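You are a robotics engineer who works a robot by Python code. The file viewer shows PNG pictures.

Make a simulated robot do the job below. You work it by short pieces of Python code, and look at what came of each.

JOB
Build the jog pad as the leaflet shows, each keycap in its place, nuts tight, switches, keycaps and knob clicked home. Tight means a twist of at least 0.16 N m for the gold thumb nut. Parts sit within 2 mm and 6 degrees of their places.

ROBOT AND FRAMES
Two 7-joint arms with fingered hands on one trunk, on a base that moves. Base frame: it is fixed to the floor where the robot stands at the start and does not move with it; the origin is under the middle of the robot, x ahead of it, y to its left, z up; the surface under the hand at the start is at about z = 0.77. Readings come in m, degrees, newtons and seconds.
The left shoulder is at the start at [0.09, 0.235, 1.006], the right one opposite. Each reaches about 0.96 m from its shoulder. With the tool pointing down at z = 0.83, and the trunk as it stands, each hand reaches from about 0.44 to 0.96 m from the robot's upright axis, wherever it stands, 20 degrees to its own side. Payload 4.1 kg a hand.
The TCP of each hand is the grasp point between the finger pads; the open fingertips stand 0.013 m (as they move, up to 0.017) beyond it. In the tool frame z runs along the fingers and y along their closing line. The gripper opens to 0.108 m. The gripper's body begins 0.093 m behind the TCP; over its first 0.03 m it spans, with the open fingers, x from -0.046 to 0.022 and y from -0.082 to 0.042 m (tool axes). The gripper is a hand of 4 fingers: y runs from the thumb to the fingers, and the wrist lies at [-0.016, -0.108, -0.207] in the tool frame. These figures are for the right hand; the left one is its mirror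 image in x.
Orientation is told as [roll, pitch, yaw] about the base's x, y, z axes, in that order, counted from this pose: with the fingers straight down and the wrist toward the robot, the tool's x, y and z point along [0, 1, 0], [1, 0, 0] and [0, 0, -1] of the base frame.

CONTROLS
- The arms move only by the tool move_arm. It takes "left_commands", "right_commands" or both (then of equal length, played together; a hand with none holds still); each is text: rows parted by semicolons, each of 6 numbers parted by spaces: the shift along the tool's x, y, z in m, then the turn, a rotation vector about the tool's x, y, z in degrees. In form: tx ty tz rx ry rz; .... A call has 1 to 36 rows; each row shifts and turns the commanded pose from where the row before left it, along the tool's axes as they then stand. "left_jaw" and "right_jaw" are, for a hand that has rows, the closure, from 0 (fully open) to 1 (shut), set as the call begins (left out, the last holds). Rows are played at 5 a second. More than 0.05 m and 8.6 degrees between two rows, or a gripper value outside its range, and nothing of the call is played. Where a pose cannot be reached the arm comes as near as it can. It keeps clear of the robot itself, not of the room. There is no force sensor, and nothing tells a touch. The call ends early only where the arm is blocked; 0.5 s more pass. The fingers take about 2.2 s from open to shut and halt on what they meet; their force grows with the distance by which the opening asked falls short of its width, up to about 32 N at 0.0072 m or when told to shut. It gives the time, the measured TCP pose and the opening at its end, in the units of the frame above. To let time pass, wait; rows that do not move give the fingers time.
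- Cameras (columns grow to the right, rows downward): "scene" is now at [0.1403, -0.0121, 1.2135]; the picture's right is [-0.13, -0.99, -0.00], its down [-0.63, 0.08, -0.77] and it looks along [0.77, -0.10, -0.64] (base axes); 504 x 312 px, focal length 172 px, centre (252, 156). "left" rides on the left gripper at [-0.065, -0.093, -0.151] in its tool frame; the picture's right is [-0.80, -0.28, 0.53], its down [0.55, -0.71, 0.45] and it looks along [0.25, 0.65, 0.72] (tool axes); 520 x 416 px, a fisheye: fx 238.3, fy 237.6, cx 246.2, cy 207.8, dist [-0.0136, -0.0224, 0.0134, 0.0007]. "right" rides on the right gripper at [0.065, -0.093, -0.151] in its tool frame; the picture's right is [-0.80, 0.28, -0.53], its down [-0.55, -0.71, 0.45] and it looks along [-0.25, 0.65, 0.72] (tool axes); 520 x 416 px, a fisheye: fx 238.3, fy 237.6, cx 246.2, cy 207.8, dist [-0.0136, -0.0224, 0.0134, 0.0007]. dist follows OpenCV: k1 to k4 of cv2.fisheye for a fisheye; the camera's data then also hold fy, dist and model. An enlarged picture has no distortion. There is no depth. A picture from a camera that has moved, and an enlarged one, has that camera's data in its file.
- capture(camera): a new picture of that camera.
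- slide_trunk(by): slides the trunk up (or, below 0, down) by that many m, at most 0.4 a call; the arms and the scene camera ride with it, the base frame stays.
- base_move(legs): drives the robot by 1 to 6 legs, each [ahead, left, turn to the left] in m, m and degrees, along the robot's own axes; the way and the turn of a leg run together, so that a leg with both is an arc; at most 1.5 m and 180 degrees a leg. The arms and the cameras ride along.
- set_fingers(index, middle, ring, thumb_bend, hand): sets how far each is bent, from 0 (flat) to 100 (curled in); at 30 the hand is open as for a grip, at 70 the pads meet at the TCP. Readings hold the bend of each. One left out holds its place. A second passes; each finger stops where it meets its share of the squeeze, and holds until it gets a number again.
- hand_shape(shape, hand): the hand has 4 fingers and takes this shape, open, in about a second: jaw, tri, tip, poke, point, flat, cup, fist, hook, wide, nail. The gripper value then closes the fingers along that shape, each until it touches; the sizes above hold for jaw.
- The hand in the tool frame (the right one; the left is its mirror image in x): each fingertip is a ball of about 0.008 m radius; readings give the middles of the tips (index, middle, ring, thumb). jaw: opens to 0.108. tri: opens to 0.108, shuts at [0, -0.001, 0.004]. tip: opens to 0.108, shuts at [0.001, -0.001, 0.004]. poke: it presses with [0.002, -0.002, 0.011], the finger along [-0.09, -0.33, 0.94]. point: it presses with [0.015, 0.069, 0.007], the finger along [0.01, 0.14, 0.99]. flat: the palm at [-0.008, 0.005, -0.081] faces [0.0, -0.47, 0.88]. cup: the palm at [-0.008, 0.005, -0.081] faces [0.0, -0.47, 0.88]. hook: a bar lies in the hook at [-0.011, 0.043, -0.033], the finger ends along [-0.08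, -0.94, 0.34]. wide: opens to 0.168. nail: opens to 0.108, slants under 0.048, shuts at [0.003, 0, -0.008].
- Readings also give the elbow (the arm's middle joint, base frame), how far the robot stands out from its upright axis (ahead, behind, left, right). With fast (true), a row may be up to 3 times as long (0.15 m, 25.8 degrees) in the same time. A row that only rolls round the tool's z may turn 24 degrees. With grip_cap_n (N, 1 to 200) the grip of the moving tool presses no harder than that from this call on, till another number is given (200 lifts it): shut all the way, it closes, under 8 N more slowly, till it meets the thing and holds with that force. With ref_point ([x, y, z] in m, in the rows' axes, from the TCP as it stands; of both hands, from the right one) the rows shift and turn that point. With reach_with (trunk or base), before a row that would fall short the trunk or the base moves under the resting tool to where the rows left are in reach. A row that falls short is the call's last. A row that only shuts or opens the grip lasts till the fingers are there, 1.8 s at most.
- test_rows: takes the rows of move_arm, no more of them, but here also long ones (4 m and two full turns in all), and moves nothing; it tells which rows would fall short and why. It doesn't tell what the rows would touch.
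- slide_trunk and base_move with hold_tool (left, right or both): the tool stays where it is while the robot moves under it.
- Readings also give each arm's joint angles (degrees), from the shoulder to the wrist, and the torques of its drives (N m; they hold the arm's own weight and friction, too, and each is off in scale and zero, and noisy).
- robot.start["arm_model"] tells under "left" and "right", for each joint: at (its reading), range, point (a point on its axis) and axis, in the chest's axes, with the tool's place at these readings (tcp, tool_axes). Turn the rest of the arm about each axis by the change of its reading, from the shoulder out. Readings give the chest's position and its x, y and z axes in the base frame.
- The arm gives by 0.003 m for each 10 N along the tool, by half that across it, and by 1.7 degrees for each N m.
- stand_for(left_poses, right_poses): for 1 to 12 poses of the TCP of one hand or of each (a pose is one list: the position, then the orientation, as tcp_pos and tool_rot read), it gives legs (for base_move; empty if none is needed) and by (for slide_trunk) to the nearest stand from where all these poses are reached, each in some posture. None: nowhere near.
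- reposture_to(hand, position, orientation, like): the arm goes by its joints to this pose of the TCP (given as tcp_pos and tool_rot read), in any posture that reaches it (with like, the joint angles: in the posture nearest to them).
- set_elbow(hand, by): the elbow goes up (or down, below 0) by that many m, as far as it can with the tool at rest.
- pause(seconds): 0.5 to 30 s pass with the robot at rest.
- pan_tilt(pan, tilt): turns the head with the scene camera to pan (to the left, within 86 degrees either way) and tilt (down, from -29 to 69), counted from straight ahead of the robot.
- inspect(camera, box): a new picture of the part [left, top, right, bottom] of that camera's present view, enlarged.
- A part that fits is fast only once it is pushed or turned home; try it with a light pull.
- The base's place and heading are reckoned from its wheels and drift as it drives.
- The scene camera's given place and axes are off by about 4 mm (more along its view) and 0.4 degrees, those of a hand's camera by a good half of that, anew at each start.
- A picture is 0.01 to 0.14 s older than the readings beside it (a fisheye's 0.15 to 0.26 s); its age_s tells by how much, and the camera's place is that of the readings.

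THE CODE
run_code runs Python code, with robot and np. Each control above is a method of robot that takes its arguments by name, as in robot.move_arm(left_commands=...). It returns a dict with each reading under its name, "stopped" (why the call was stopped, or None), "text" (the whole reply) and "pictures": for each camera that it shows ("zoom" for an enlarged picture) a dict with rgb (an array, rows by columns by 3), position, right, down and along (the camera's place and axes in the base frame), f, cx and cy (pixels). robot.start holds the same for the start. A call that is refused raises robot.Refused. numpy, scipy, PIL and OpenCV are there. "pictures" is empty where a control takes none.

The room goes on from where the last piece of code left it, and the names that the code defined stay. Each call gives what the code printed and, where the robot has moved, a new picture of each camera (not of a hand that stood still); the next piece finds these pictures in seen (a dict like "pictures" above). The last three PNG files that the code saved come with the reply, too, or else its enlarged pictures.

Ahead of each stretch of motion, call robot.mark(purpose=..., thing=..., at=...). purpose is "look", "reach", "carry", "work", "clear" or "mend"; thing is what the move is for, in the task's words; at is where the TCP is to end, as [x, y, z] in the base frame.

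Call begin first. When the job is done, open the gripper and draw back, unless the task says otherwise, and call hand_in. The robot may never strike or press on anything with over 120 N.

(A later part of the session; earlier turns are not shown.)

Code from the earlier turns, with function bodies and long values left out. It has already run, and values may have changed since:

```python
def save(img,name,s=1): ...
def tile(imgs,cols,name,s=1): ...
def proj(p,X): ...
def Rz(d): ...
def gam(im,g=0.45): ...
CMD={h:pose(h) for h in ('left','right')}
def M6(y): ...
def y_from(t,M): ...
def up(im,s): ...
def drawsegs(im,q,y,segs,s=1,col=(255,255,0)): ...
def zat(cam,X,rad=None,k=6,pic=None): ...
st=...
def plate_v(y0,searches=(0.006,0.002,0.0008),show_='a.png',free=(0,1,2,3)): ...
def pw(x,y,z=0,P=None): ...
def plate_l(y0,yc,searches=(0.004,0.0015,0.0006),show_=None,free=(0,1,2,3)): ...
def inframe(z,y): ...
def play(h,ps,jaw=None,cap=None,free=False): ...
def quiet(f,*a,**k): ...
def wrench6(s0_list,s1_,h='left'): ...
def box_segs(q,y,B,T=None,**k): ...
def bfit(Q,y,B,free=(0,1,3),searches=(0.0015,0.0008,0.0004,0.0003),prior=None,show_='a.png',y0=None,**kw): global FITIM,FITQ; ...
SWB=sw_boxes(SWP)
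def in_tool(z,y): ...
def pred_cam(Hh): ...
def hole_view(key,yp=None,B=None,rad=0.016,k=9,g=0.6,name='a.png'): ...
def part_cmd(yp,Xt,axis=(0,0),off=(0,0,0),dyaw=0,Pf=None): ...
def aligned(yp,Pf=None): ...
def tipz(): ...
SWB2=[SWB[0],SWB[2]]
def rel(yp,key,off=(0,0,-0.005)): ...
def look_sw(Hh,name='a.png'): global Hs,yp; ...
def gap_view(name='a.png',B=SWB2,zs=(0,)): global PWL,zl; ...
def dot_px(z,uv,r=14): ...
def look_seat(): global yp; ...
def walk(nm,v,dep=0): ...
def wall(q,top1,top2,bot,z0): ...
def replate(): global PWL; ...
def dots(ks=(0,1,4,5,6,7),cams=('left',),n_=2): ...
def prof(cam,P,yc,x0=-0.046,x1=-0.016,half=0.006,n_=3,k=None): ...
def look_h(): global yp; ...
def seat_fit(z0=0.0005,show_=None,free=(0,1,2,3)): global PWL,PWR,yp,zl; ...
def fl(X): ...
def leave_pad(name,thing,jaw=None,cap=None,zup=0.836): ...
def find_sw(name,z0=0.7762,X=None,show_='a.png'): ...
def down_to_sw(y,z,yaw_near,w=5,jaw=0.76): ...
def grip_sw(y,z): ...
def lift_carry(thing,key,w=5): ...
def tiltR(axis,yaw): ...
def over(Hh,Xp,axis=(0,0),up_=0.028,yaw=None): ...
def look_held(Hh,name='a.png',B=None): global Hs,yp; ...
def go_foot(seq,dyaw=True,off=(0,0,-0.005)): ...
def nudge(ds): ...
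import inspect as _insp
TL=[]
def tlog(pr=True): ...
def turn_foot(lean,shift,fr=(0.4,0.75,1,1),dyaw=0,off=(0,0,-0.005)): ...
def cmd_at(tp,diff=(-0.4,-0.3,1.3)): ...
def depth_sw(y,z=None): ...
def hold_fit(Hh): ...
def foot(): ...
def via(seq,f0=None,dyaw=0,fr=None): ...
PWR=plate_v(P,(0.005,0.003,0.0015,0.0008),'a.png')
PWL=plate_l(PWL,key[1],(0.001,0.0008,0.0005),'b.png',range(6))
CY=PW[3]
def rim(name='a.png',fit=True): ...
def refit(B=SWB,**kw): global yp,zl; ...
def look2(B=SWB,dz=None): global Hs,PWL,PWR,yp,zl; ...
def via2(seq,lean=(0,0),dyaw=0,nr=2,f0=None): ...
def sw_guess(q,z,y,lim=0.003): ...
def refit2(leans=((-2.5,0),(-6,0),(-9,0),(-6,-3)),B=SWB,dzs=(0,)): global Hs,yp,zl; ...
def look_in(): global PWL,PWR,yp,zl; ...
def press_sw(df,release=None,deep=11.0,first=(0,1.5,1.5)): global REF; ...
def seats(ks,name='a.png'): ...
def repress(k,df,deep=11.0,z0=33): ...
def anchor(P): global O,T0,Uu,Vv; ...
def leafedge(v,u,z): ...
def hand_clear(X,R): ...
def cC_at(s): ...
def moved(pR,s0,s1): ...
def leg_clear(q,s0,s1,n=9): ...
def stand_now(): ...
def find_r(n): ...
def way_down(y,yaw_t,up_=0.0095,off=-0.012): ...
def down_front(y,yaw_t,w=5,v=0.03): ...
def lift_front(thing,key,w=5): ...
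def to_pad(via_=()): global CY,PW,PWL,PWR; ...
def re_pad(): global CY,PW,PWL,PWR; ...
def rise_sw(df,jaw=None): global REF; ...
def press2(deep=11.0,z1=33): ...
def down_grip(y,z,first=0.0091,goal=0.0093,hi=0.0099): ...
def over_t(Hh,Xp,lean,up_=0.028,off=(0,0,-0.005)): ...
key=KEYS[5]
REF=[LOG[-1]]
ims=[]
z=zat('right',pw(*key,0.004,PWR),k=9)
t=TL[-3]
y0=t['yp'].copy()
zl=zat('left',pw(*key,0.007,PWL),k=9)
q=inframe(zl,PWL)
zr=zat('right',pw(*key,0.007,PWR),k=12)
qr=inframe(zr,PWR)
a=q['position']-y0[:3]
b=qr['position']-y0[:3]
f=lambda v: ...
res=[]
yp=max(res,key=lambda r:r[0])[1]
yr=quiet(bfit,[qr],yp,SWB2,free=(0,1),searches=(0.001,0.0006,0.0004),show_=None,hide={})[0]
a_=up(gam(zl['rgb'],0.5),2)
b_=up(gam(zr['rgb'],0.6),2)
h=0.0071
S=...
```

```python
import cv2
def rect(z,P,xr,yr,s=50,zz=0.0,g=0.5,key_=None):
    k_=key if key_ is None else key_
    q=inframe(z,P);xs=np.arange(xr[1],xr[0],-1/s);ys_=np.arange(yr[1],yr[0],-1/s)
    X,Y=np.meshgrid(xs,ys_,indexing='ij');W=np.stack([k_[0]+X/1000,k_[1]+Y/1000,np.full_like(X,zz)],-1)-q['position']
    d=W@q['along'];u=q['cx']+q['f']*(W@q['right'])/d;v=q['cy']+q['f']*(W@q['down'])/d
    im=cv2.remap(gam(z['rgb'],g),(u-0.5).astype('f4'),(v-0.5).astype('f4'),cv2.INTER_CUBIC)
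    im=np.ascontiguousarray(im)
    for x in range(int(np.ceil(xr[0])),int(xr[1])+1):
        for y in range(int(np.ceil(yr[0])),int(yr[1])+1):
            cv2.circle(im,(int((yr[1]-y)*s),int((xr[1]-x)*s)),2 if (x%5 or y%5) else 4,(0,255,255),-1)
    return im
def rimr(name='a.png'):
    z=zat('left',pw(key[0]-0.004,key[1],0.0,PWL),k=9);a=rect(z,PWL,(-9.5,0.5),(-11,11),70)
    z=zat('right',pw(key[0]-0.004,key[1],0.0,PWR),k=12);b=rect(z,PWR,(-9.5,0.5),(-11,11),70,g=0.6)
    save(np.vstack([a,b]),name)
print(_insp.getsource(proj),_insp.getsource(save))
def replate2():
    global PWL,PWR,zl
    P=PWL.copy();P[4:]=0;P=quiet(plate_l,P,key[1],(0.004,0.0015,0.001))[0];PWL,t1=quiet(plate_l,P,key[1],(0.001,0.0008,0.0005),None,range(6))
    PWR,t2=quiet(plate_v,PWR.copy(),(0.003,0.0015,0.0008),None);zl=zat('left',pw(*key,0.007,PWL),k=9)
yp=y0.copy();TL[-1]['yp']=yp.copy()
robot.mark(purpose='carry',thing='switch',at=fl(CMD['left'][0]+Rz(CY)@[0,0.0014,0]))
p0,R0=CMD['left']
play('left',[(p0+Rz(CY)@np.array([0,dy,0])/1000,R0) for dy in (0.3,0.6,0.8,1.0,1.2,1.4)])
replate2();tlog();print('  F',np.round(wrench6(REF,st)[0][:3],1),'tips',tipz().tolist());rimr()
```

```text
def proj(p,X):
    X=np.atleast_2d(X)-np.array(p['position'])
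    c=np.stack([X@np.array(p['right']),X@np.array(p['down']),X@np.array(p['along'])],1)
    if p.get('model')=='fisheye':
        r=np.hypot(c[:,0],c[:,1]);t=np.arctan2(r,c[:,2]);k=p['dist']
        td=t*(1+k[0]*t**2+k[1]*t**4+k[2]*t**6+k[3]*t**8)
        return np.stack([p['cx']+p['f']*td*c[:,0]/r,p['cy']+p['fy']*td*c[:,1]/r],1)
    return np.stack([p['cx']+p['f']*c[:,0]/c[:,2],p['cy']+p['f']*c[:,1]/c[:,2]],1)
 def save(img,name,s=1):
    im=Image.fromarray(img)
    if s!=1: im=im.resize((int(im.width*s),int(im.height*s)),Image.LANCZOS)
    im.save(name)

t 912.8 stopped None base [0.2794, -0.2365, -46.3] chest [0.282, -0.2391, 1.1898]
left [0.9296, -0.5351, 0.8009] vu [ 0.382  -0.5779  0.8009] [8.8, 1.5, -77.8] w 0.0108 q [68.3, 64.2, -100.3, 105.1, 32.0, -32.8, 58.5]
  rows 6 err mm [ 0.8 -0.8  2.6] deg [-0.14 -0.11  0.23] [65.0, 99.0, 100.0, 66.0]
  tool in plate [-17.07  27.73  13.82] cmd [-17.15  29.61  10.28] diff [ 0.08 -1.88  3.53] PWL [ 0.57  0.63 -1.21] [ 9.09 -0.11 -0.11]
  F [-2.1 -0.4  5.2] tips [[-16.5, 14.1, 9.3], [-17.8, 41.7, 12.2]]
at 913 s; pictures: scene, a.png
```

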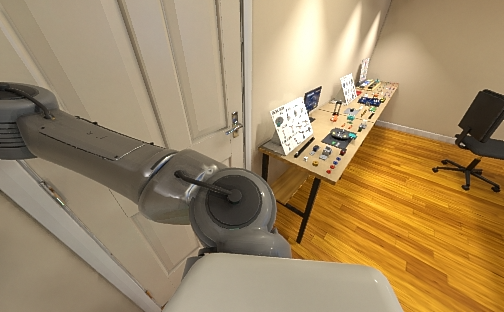

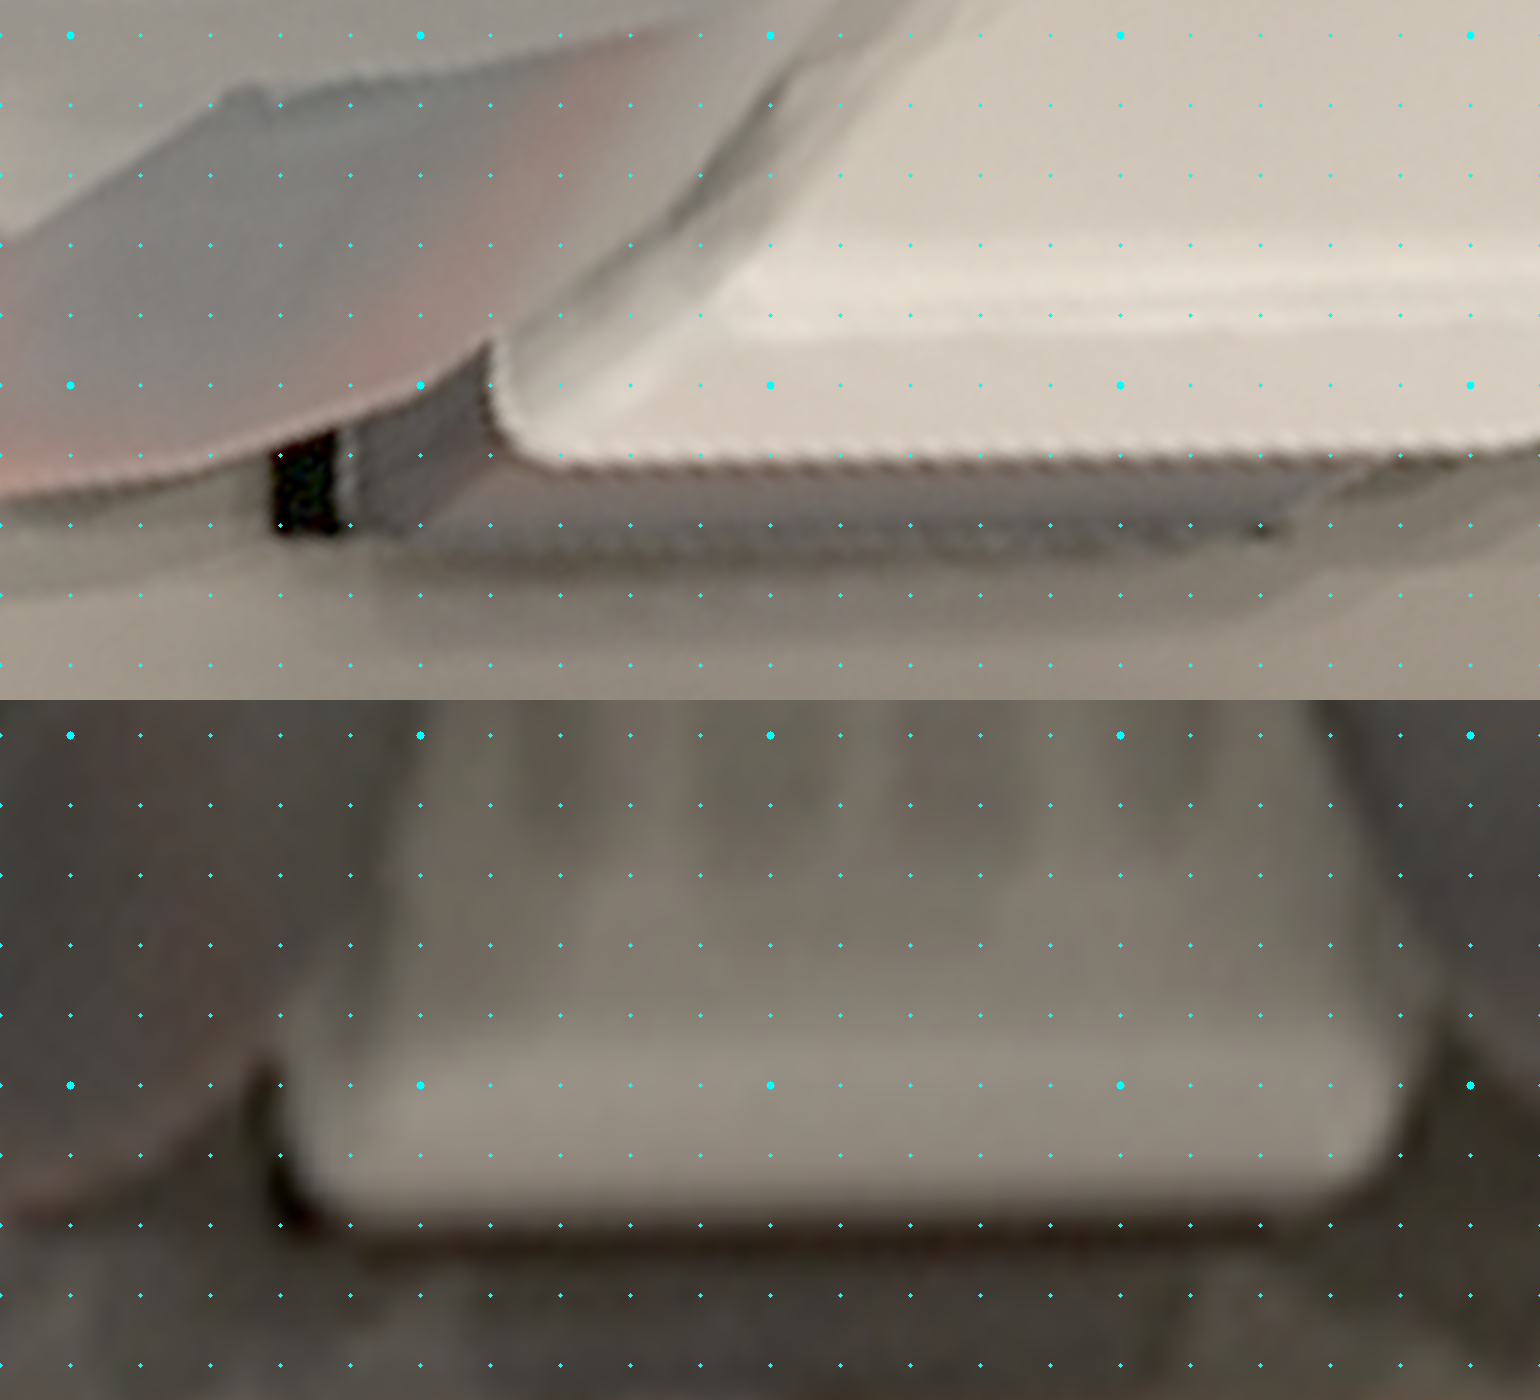

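```python
def slide(dx,dy,dz=0,n=5):
    p0,R0=CMD['left'];play('left',[(p0+Rz(CY)@np.array([dx,dy,dz])*(i+1)/n/1000,R0) for i in range(n)])
    replate2();tlog();print('  F',np.round(wrench6(REF,st)[0][:3],1),'tips',tipz().tolist());rimr()
slide(1.2,0.6)
```

```text
t 914.3 stopped None base [0.2794, -0.2364, -46.3] chest [0.2817, -0.2392, 1.1897]
left [0.9295, -0.5346, 0.8011] vu [ 0.382  -0.5774  0.8011] [8.7, 1.4, -77.9] w 0.0092 q [68.3, 64.3, -100.3, 105.1, 32.2, -32.6, 58.4]
  rows 5 err mm [-0.4 -1.   2.8] deg [-0.25 -0.03  0.13] [65.0, 100.0, 100.0, 66.0]
  tool in plate [-17.13  28.29  14.1 ] cmd [-15.95  30.21  10.28] diff [-1.18 -1.93  3.82] PWL [0.07 0.01 0.21] [ 9.01 -0.18 -0.1 ]
  F [ 0.1 -0.7  4.4] tips [[-16.5, 14.6, 9.5], [-17.8, 42.2, 12.5]]
at 914 s; pictures: scene, a.png
```

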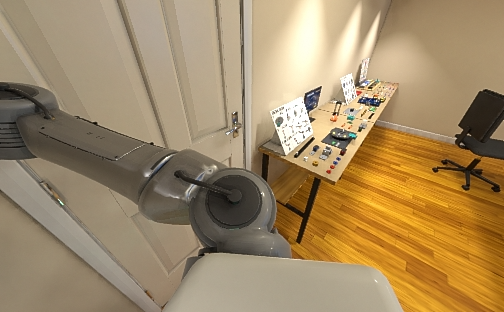

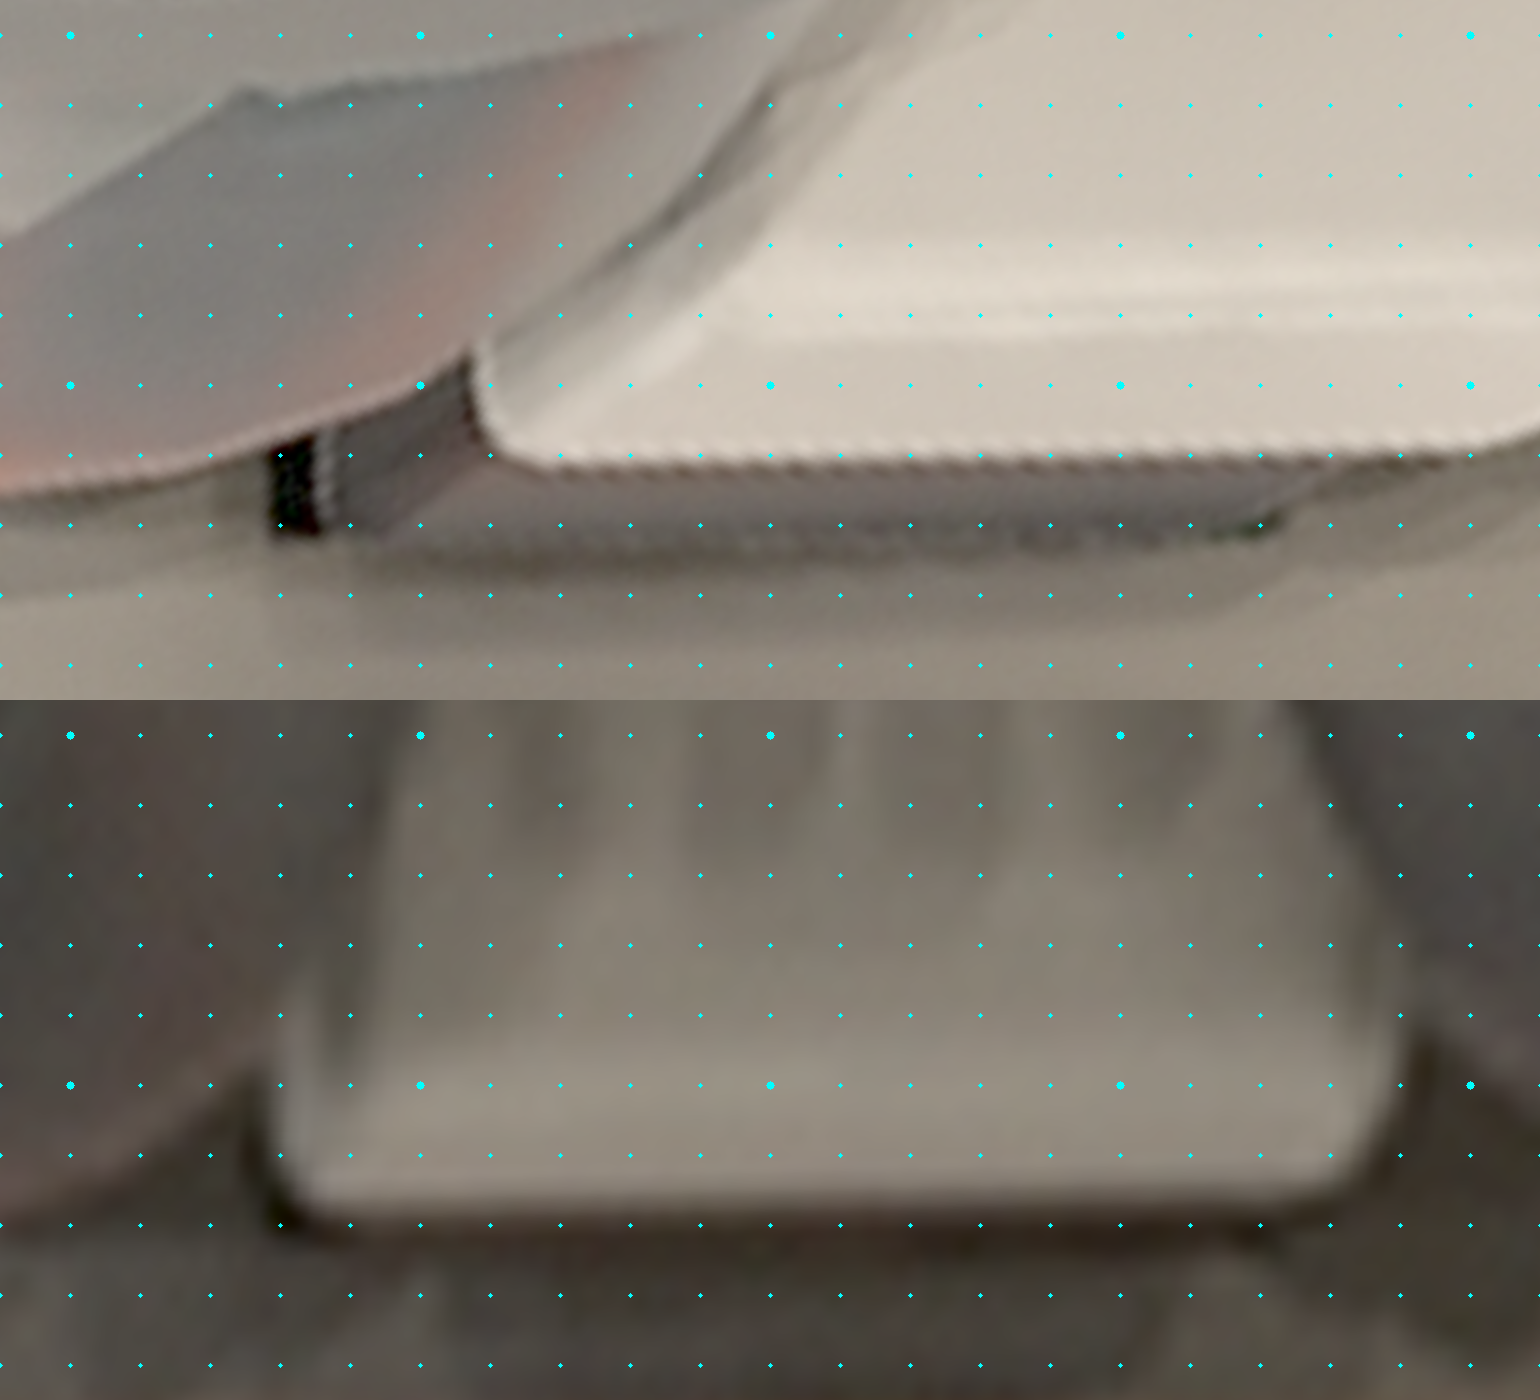

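```python
slide(1.5,0.4)
```

```text
t 915.8 stopped None base [0.2794, -0.2364, -46.3] chest [0.2817, -0.2392, 1.1897]
left [0.931, -0.5338, 0.801] vu [ 0.3836 -0.5768  0.801 ] [8.7, 1.4, -77.9] w 0.0093 q [68.3, 64.4, -100.3, 105.0, 32.3, -32.4, 58.2]
  rows 5 err mm [-0.3 -0.9  2.7] deg [-0.25 -0.03  0.13] [65.0, 100.0, 100.0, 66.0]
  tool in plate [-16.44  28.69  14.21] cmd [-14.45  30.61  10.28] diff [-1.99 -1.92  3.93] PWL [ 1.45  0.29 -1.24] [ 9.09 -0.11 -0.14]
  F [ 1.  -2.   4.2] tips [[-15.9, 15.0, 9.6], [-17.1, 42.6, 12.6]]
at 916 s; pictures: scene, a.png
```

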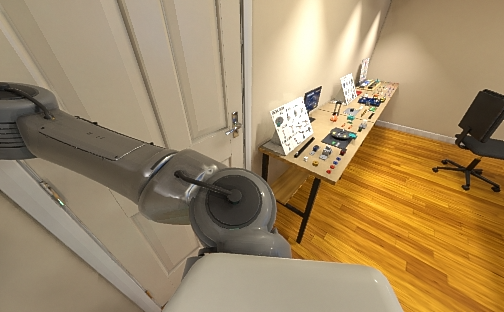

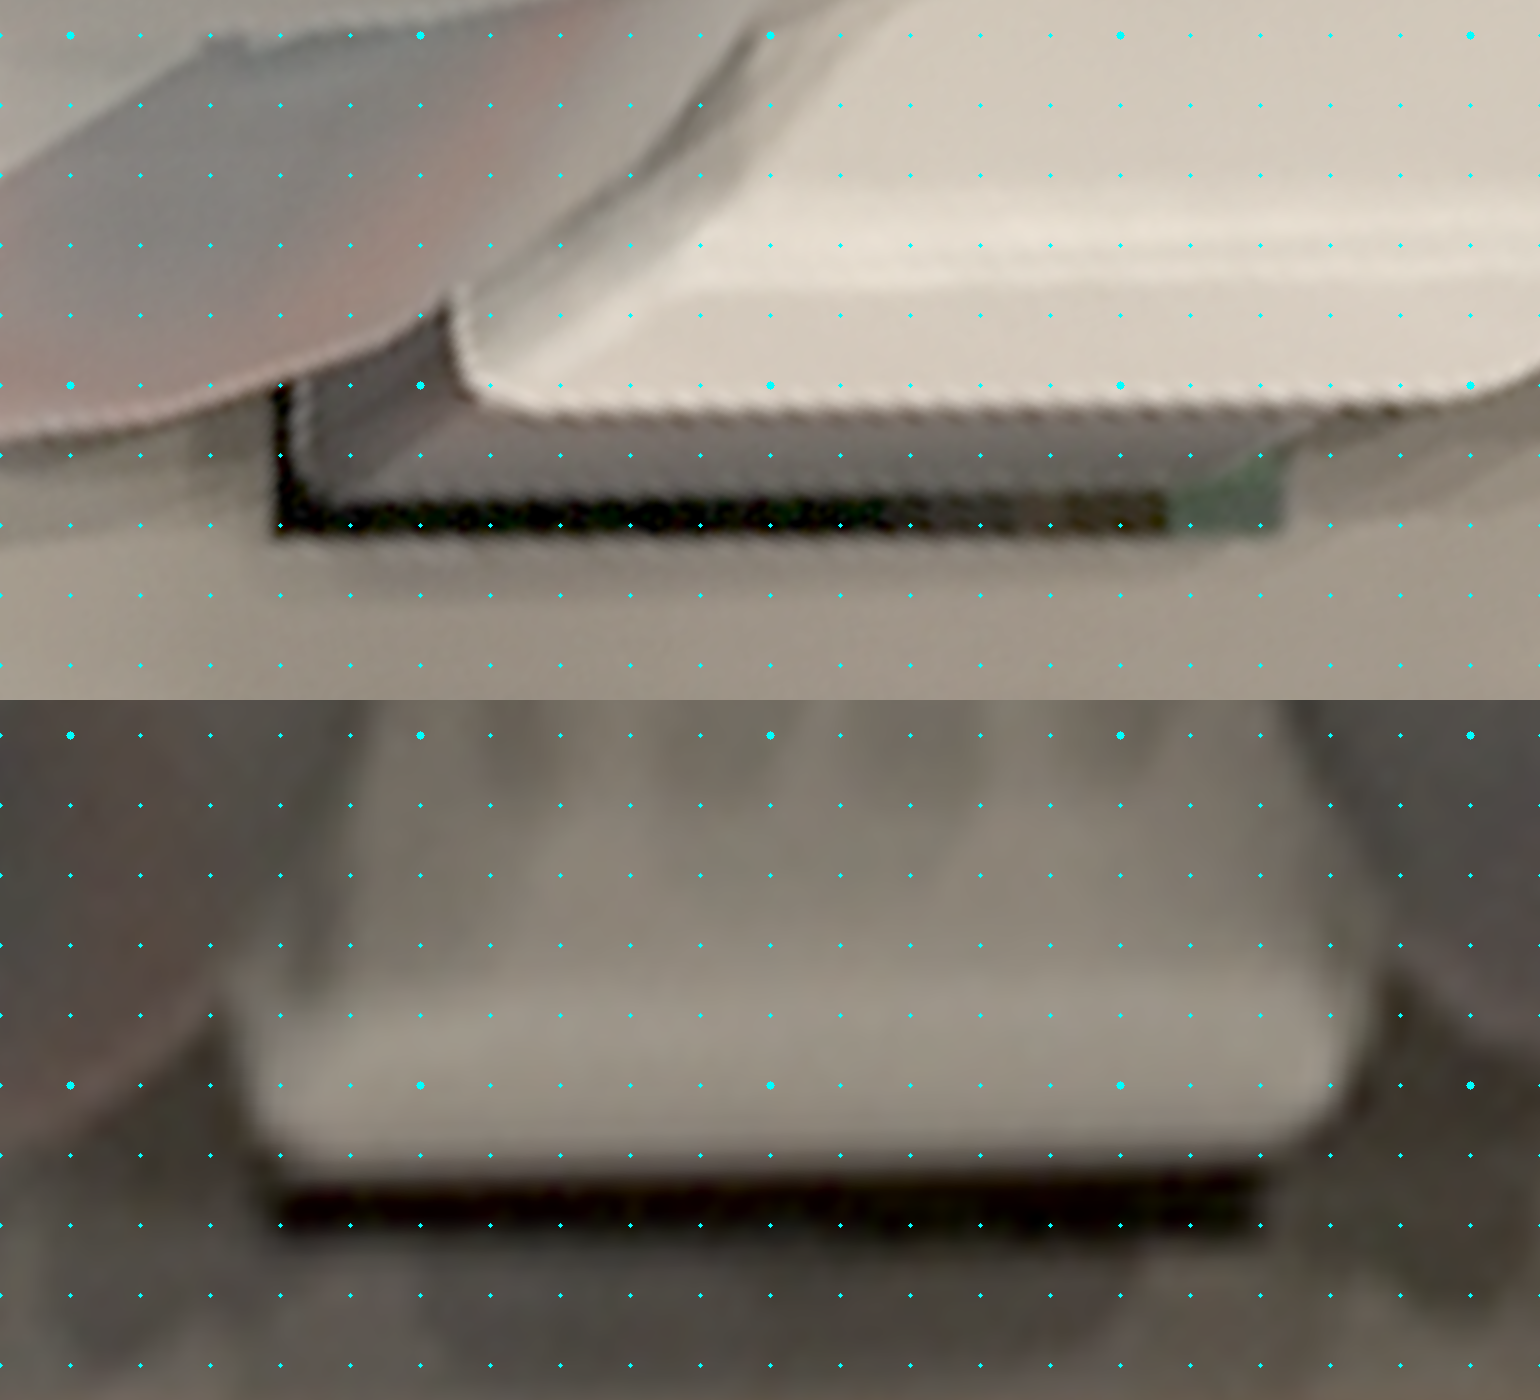

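```python
yp=y_from(np.array([key[0]-0.0011,key[1],0.0065]),tiltR((-11,-1.5),0)@Rz(1));TL[-1]['yp']=yp.copy();print(foot(),np.degrees(M6(yp)[:2,2]))
turn_foot((0,3.3),(-0.4,-0.9,-0.4),fr=(0.25,0.5,0.75,1,1))
replate2();tlog();print('  F',np.round(wrench6(REF,st)[0][:3],1),'tips',tipz().tolist(),np.degrees(-TL[-1]['Rp'][:2,2]));rimr()
```

```text
[-0.1521  0.1277  1.5923] [-10.8616  -1.4632]
t 917.3 stopped None base [0.2794, -0.2364, -46.3] chest [0.2818, -0.2391, 1.1897]
left [0.9314, -0.5349, 0.8006] vu [ 0.3838 -0.5779  0.8006] [8.4, -1.5, -77.9] w 0.0104 q [64.7, 65.3, -97.3, 105.1, 27.0, -31.0, 60.5]
  rows 5 err mm [ 0.4 -1.7  2.7] deg [0.1  0.19 0.12] [65.0, 100.0, 100.0, 65.0]
  tool in plate [-15.68  29.55  13.91] cmd [-14.85  30.44   9.94] diff [-0.83 -0.89  3.96] PWL [ 0.27  0.47 -1.06] [ 9.02 -0.23 -0.18]
  F [ 0.3 -0.9  3.2] tips [[-15.2, 15.7, 10.0], [-16.3, 43.4, 11.6]] [-8.2657  0.8047]
at 917 s; pictures: scene, a.png
```

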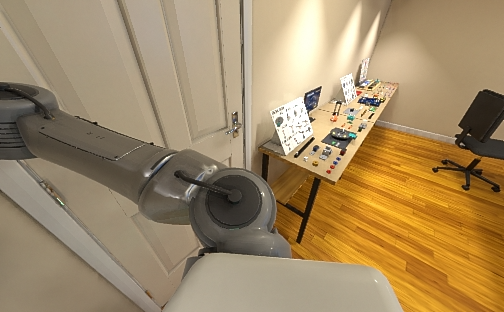

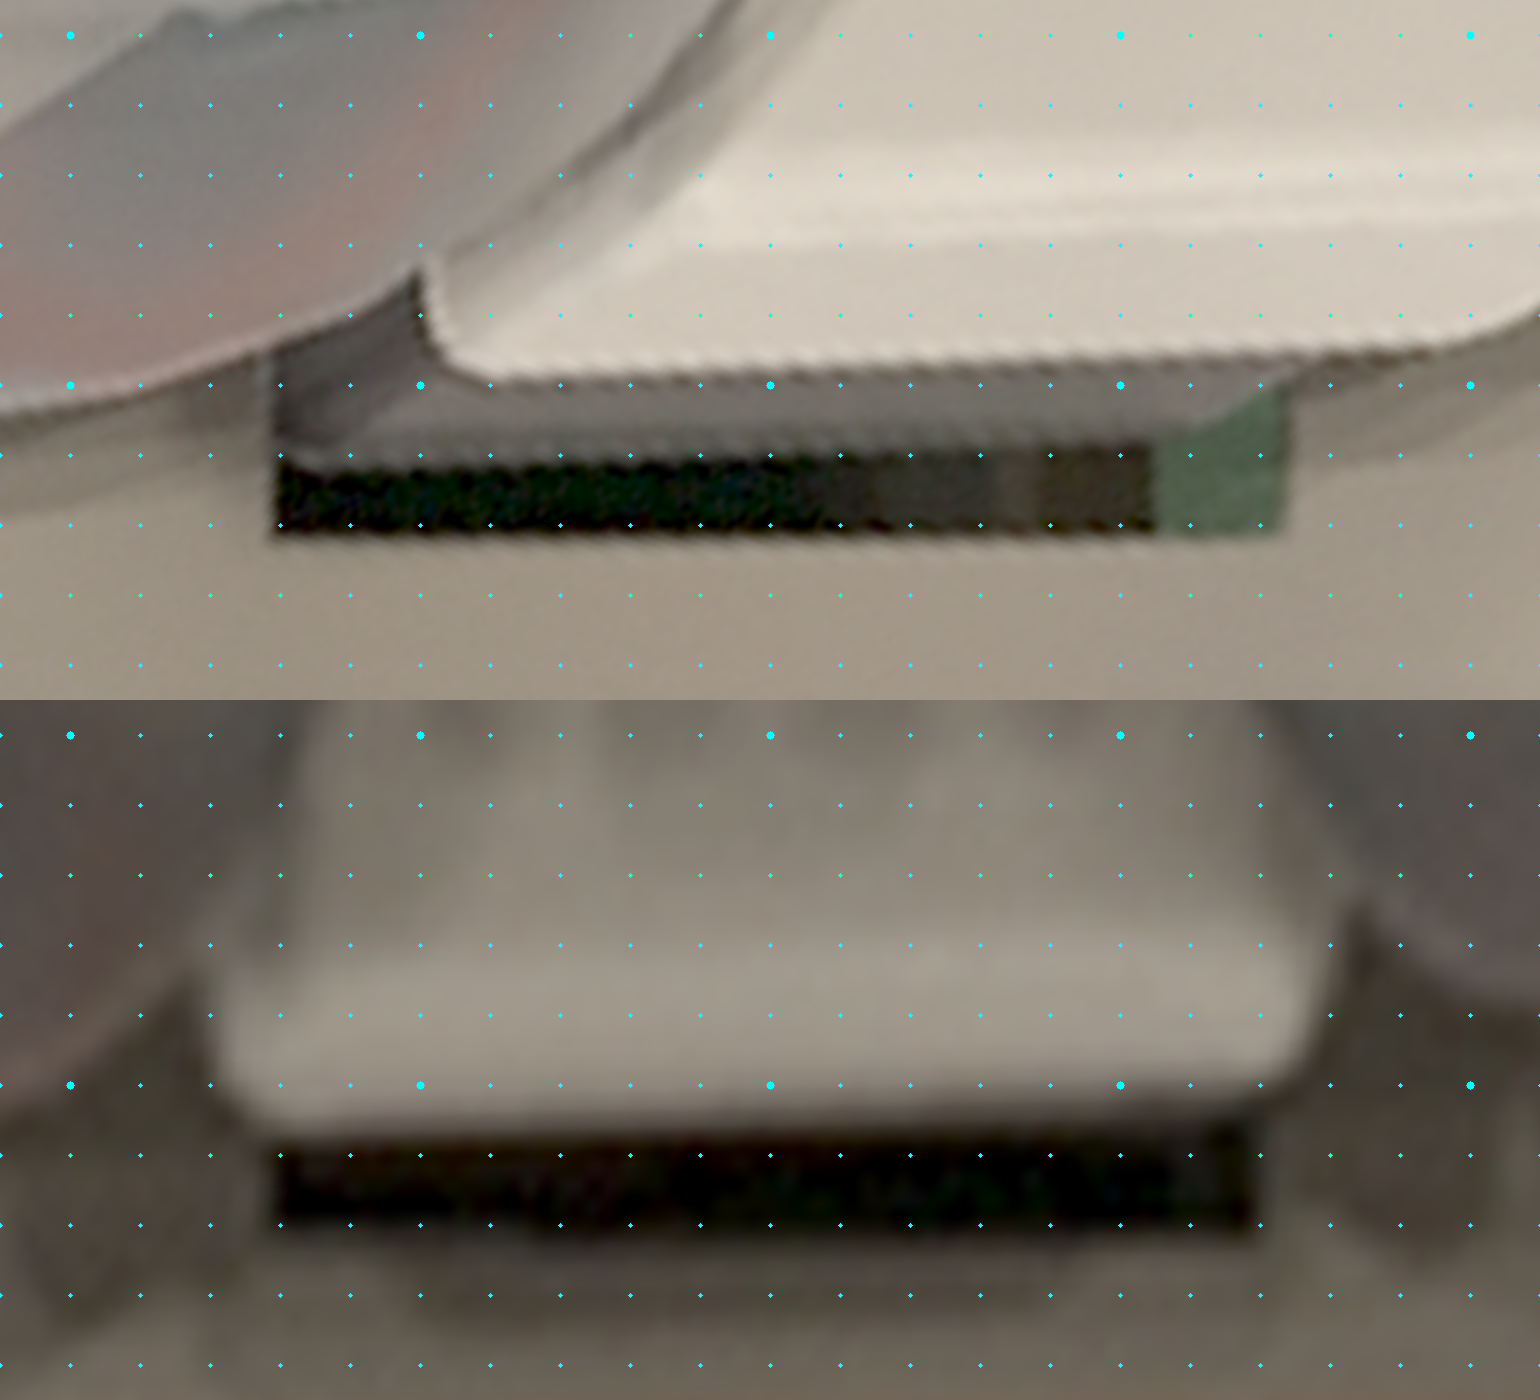

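```python
slide(-0.9,-1.1,-0.3)
```

```text
t 918.8 stopped None base [0.2794, -0.2364, -46.3] chest [0.2818, -0.2389, 1.1897]
left [0.9313, -0.5354, 0.8008] vu [ 0.3837 -0.5784  0.8008] [8.4, -1.5, -78.0] w 0.0093 q [64.7, 65.2, -97.3, 105.1, 27.0, -31.1, 60.5]
  rows 5 err mm [ 1.  -1.   3.2] deg [0.1  0.19 0.02] [65.0, 100.0, 100.0, 66.0]
  tool in plate [-15.79  28.92  13.93] cmd [-15.75  29.34   9.64] diff [-0.04 -0.42  4.29] PWL [ 0.25  0.61 -0.9 ] [ 9.01 -0.27 -0.2 ]
  F [-1.4 -0.2  4.1] tips [[-15.3, 15.0, 10.1], [-16.4, 42.8, 11.6]]
at 919 s; pictures: scene, a.png
```

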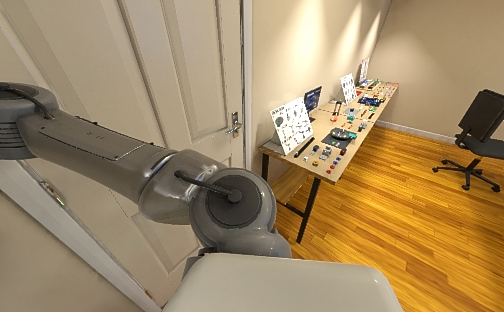

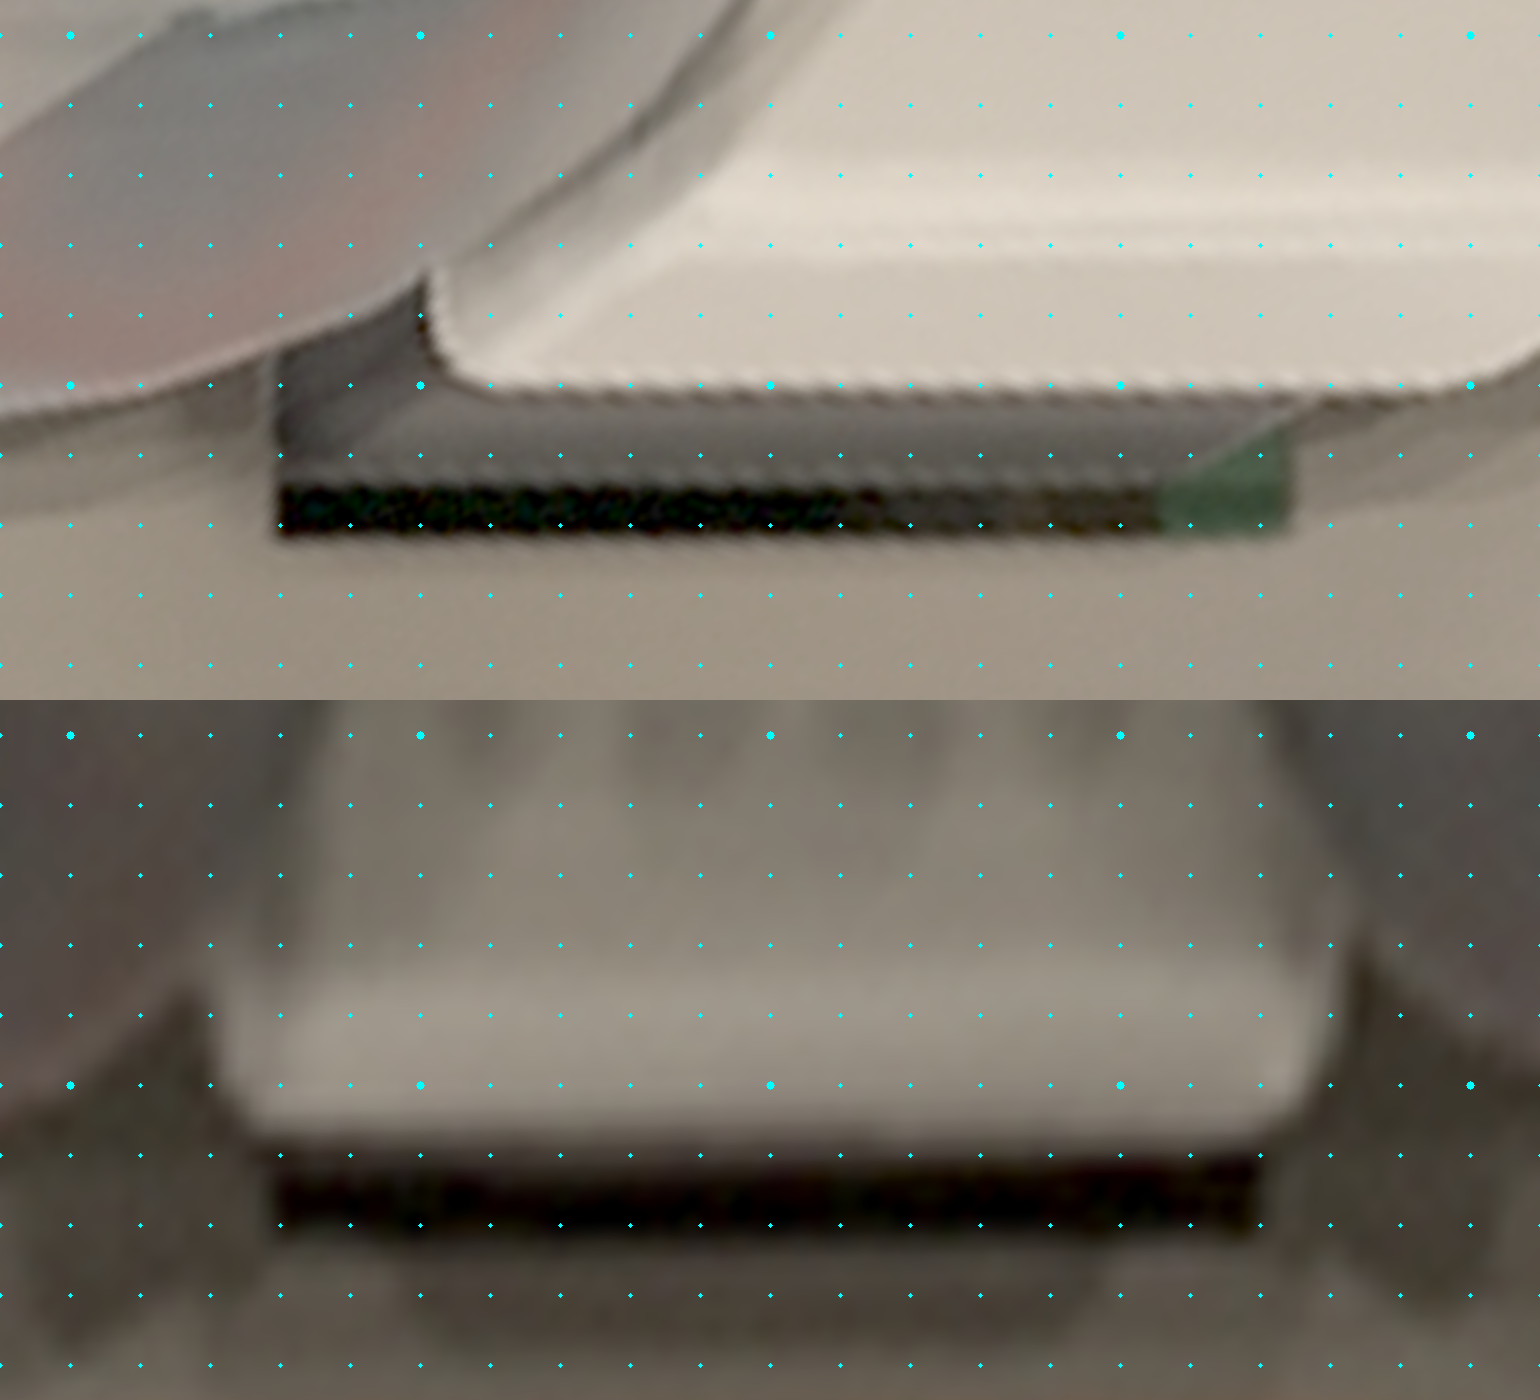

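```python
slide(-0.3,-0.8,0,n=4)
```

```text
t 920.1 stopped None base [0.2794, -0.2364, -46.3] chest [0.2818, -0.2388, 1.1897]
left [0.9317, -0.5358, 0.8006] vu [ 0.384  -0.5789  0.8006] [8.5, -1.5, -78.0] w 0.0087 q [64.9, 65.1, -97.3, 105.0, 27.1, -31.2, 60.4]
  rows 4 err mm [ 1.6 -0.6  3. ] deg [0.12 0.09 0.03] [65.0, 100.0, 100.0, 66.0]
  tool in plate [-16.17  28.15  13.9 ] cmd [-16.05  28.54   9.64] diff [-0.12 -0.39  4.26] PWL [ 0.79 -1.45 -1.53] [ 9.   -0.16 -0.1 ]
  F [-2.6 -0.9  4.3] tips [[-15.6, 14.3, 10.0], [-16.5, 42.8, 10.6]]
at 920 s; pictures: scene, a.png
```

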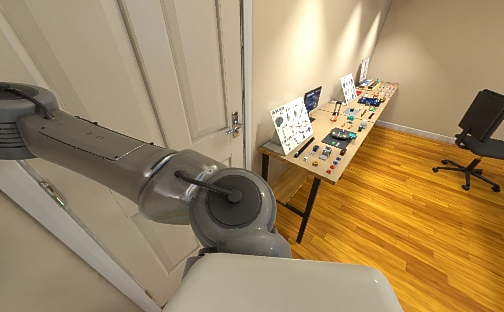

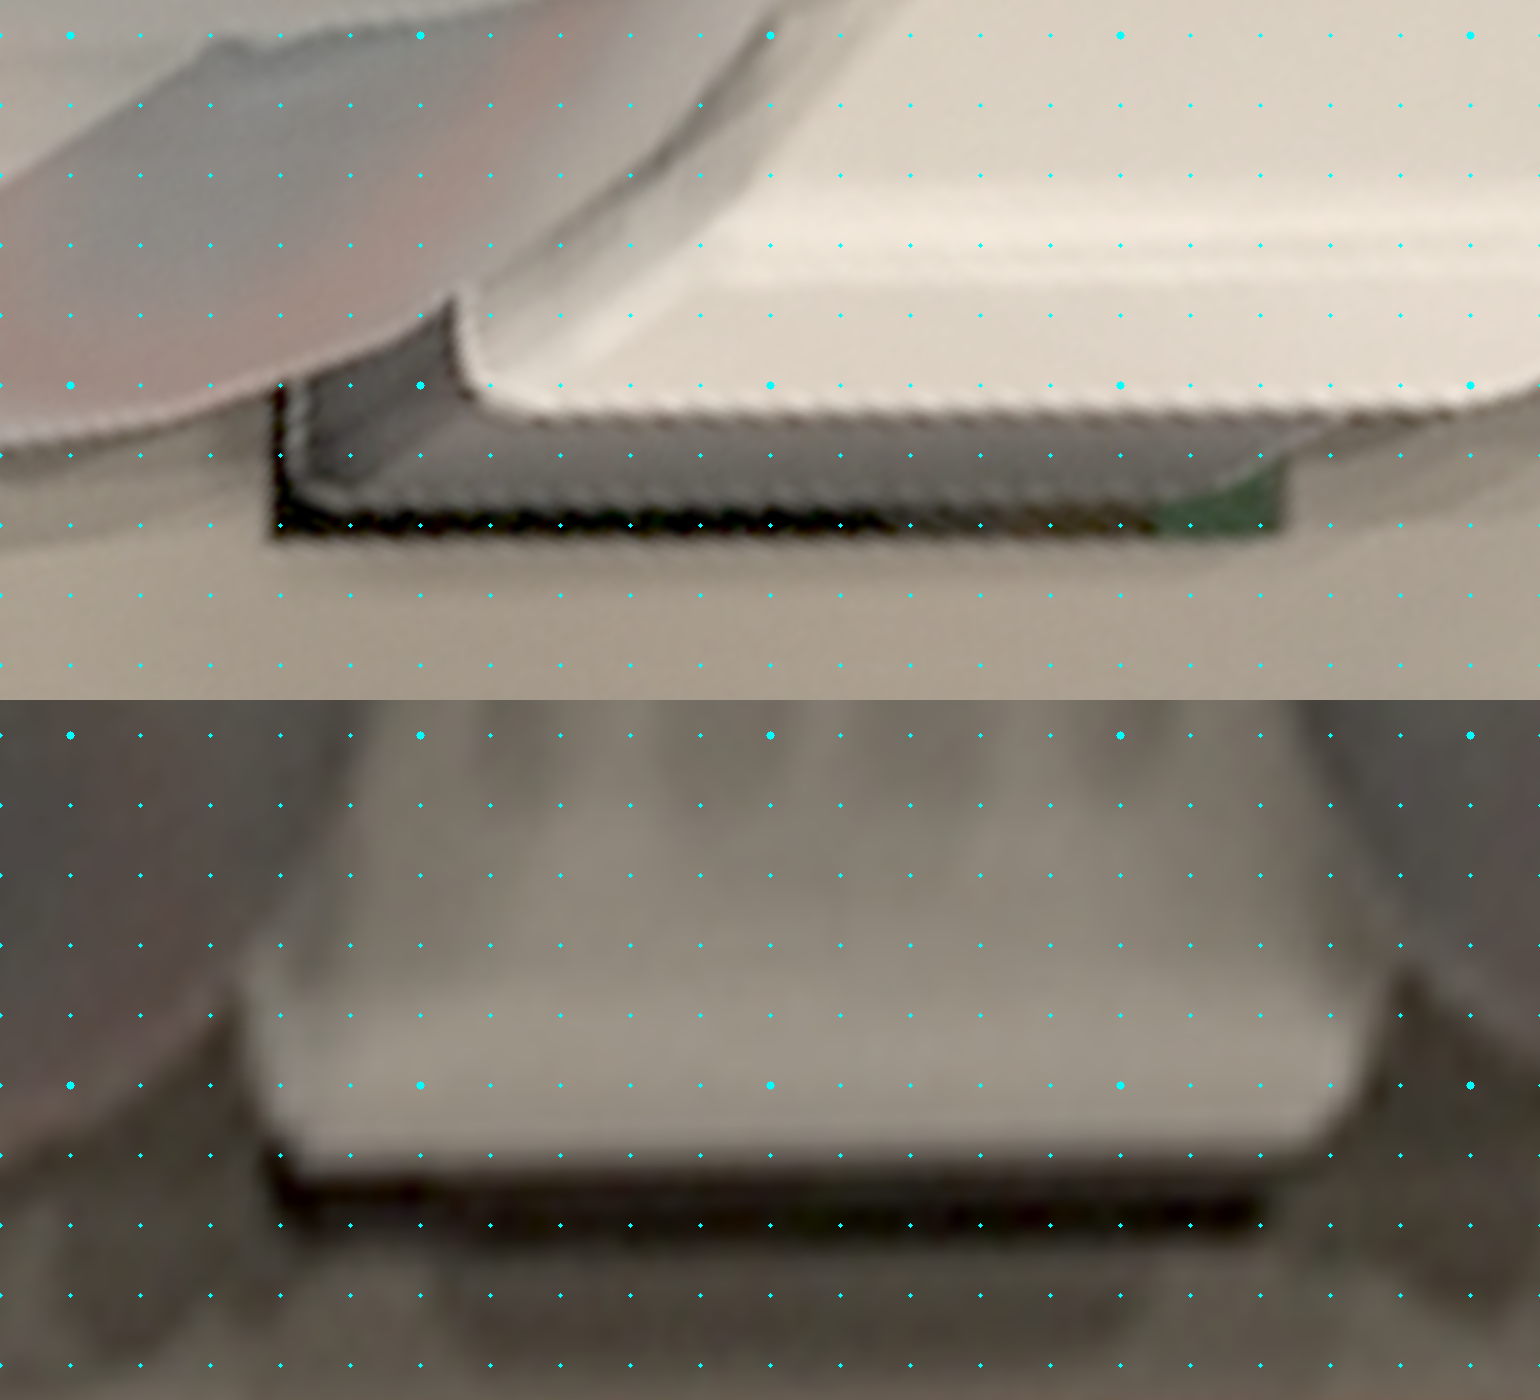

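```python
p0,R0=CMD['left'];D_=lambda d:p0+Rz(CY)@np.array(d)/1000
play('left',[(D_((1.0,0.2,0.5)),R0)])
robot.mark(purpose='clear',thing='switch',at=fl(D_((1.2,1.0,2.5))))
play('left',[(D_((1.0,0.2,0.5)),R0),(D_((1.1,0.7,1.5)),R0),(D_((1.2,1.1,2.5)),R0)],jaw=0.83,cap=5)
replate2();tlog();print('  F',np.round(wrench6(REF,st)[0][:3],1),'tips',tipz().tolist(),np.degrees(-TL[-1]['Rp'][:2,2]));rimr('b.png');hole_view(key)
```

```text
t 920.8 stopped None base [0.2794, -0.2364, -46.3] chest [0.2818, -0.239, 1.1897]
left [0.9316, -0.5358, 0.8006] vu [ 0.3839 -0.5789  0.8006] [8.4, -1.5, -78.0] w 0.0088 q [64.8, 65.1, -97.3, 105.0, 27.2, -31.1, 60.4]
  rows 1 err mm [ 0.6 -0.9  2.5] deg [0.1  0.19 0.02] [65.0, 100.0, 100.0, 66.0]
t 922.7 stopped None base [0.2794, -0.2364, -46.3] chest [0.2818, -0.2386, 1.1897]
left [0.9306, -0.5324, 0.8009] vu [ 0.3833 -0.5754  0.8009] [8.5, -1.5, -78.1] w 0.0197 q [64.6, 65.4, -97.2, 105.3, 26.9, -31.0, 60.5]
  rows 3 err mm [-0.5  1.5  0.8] deg [ 0.12  0.09 -0.07] [62.0, 100.0, 100.0, 62.0]
  tool in plate [-15.87  30.32  14.45] cmd [-14.85  29.64  12.14] diff [-1.02  0.68  2.31] PWL [ 0.27 -1.44 -0.77] [ 8.96 -0.32 -0.17]
  F [0.6 3.4 2.9] tips [[-14.7, 13.1, 9.1], [-16.0, 49.4, 11.0]] [-8.173   0.8901]
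at 923 s; pictures: scene, left, b.png, a.png
```

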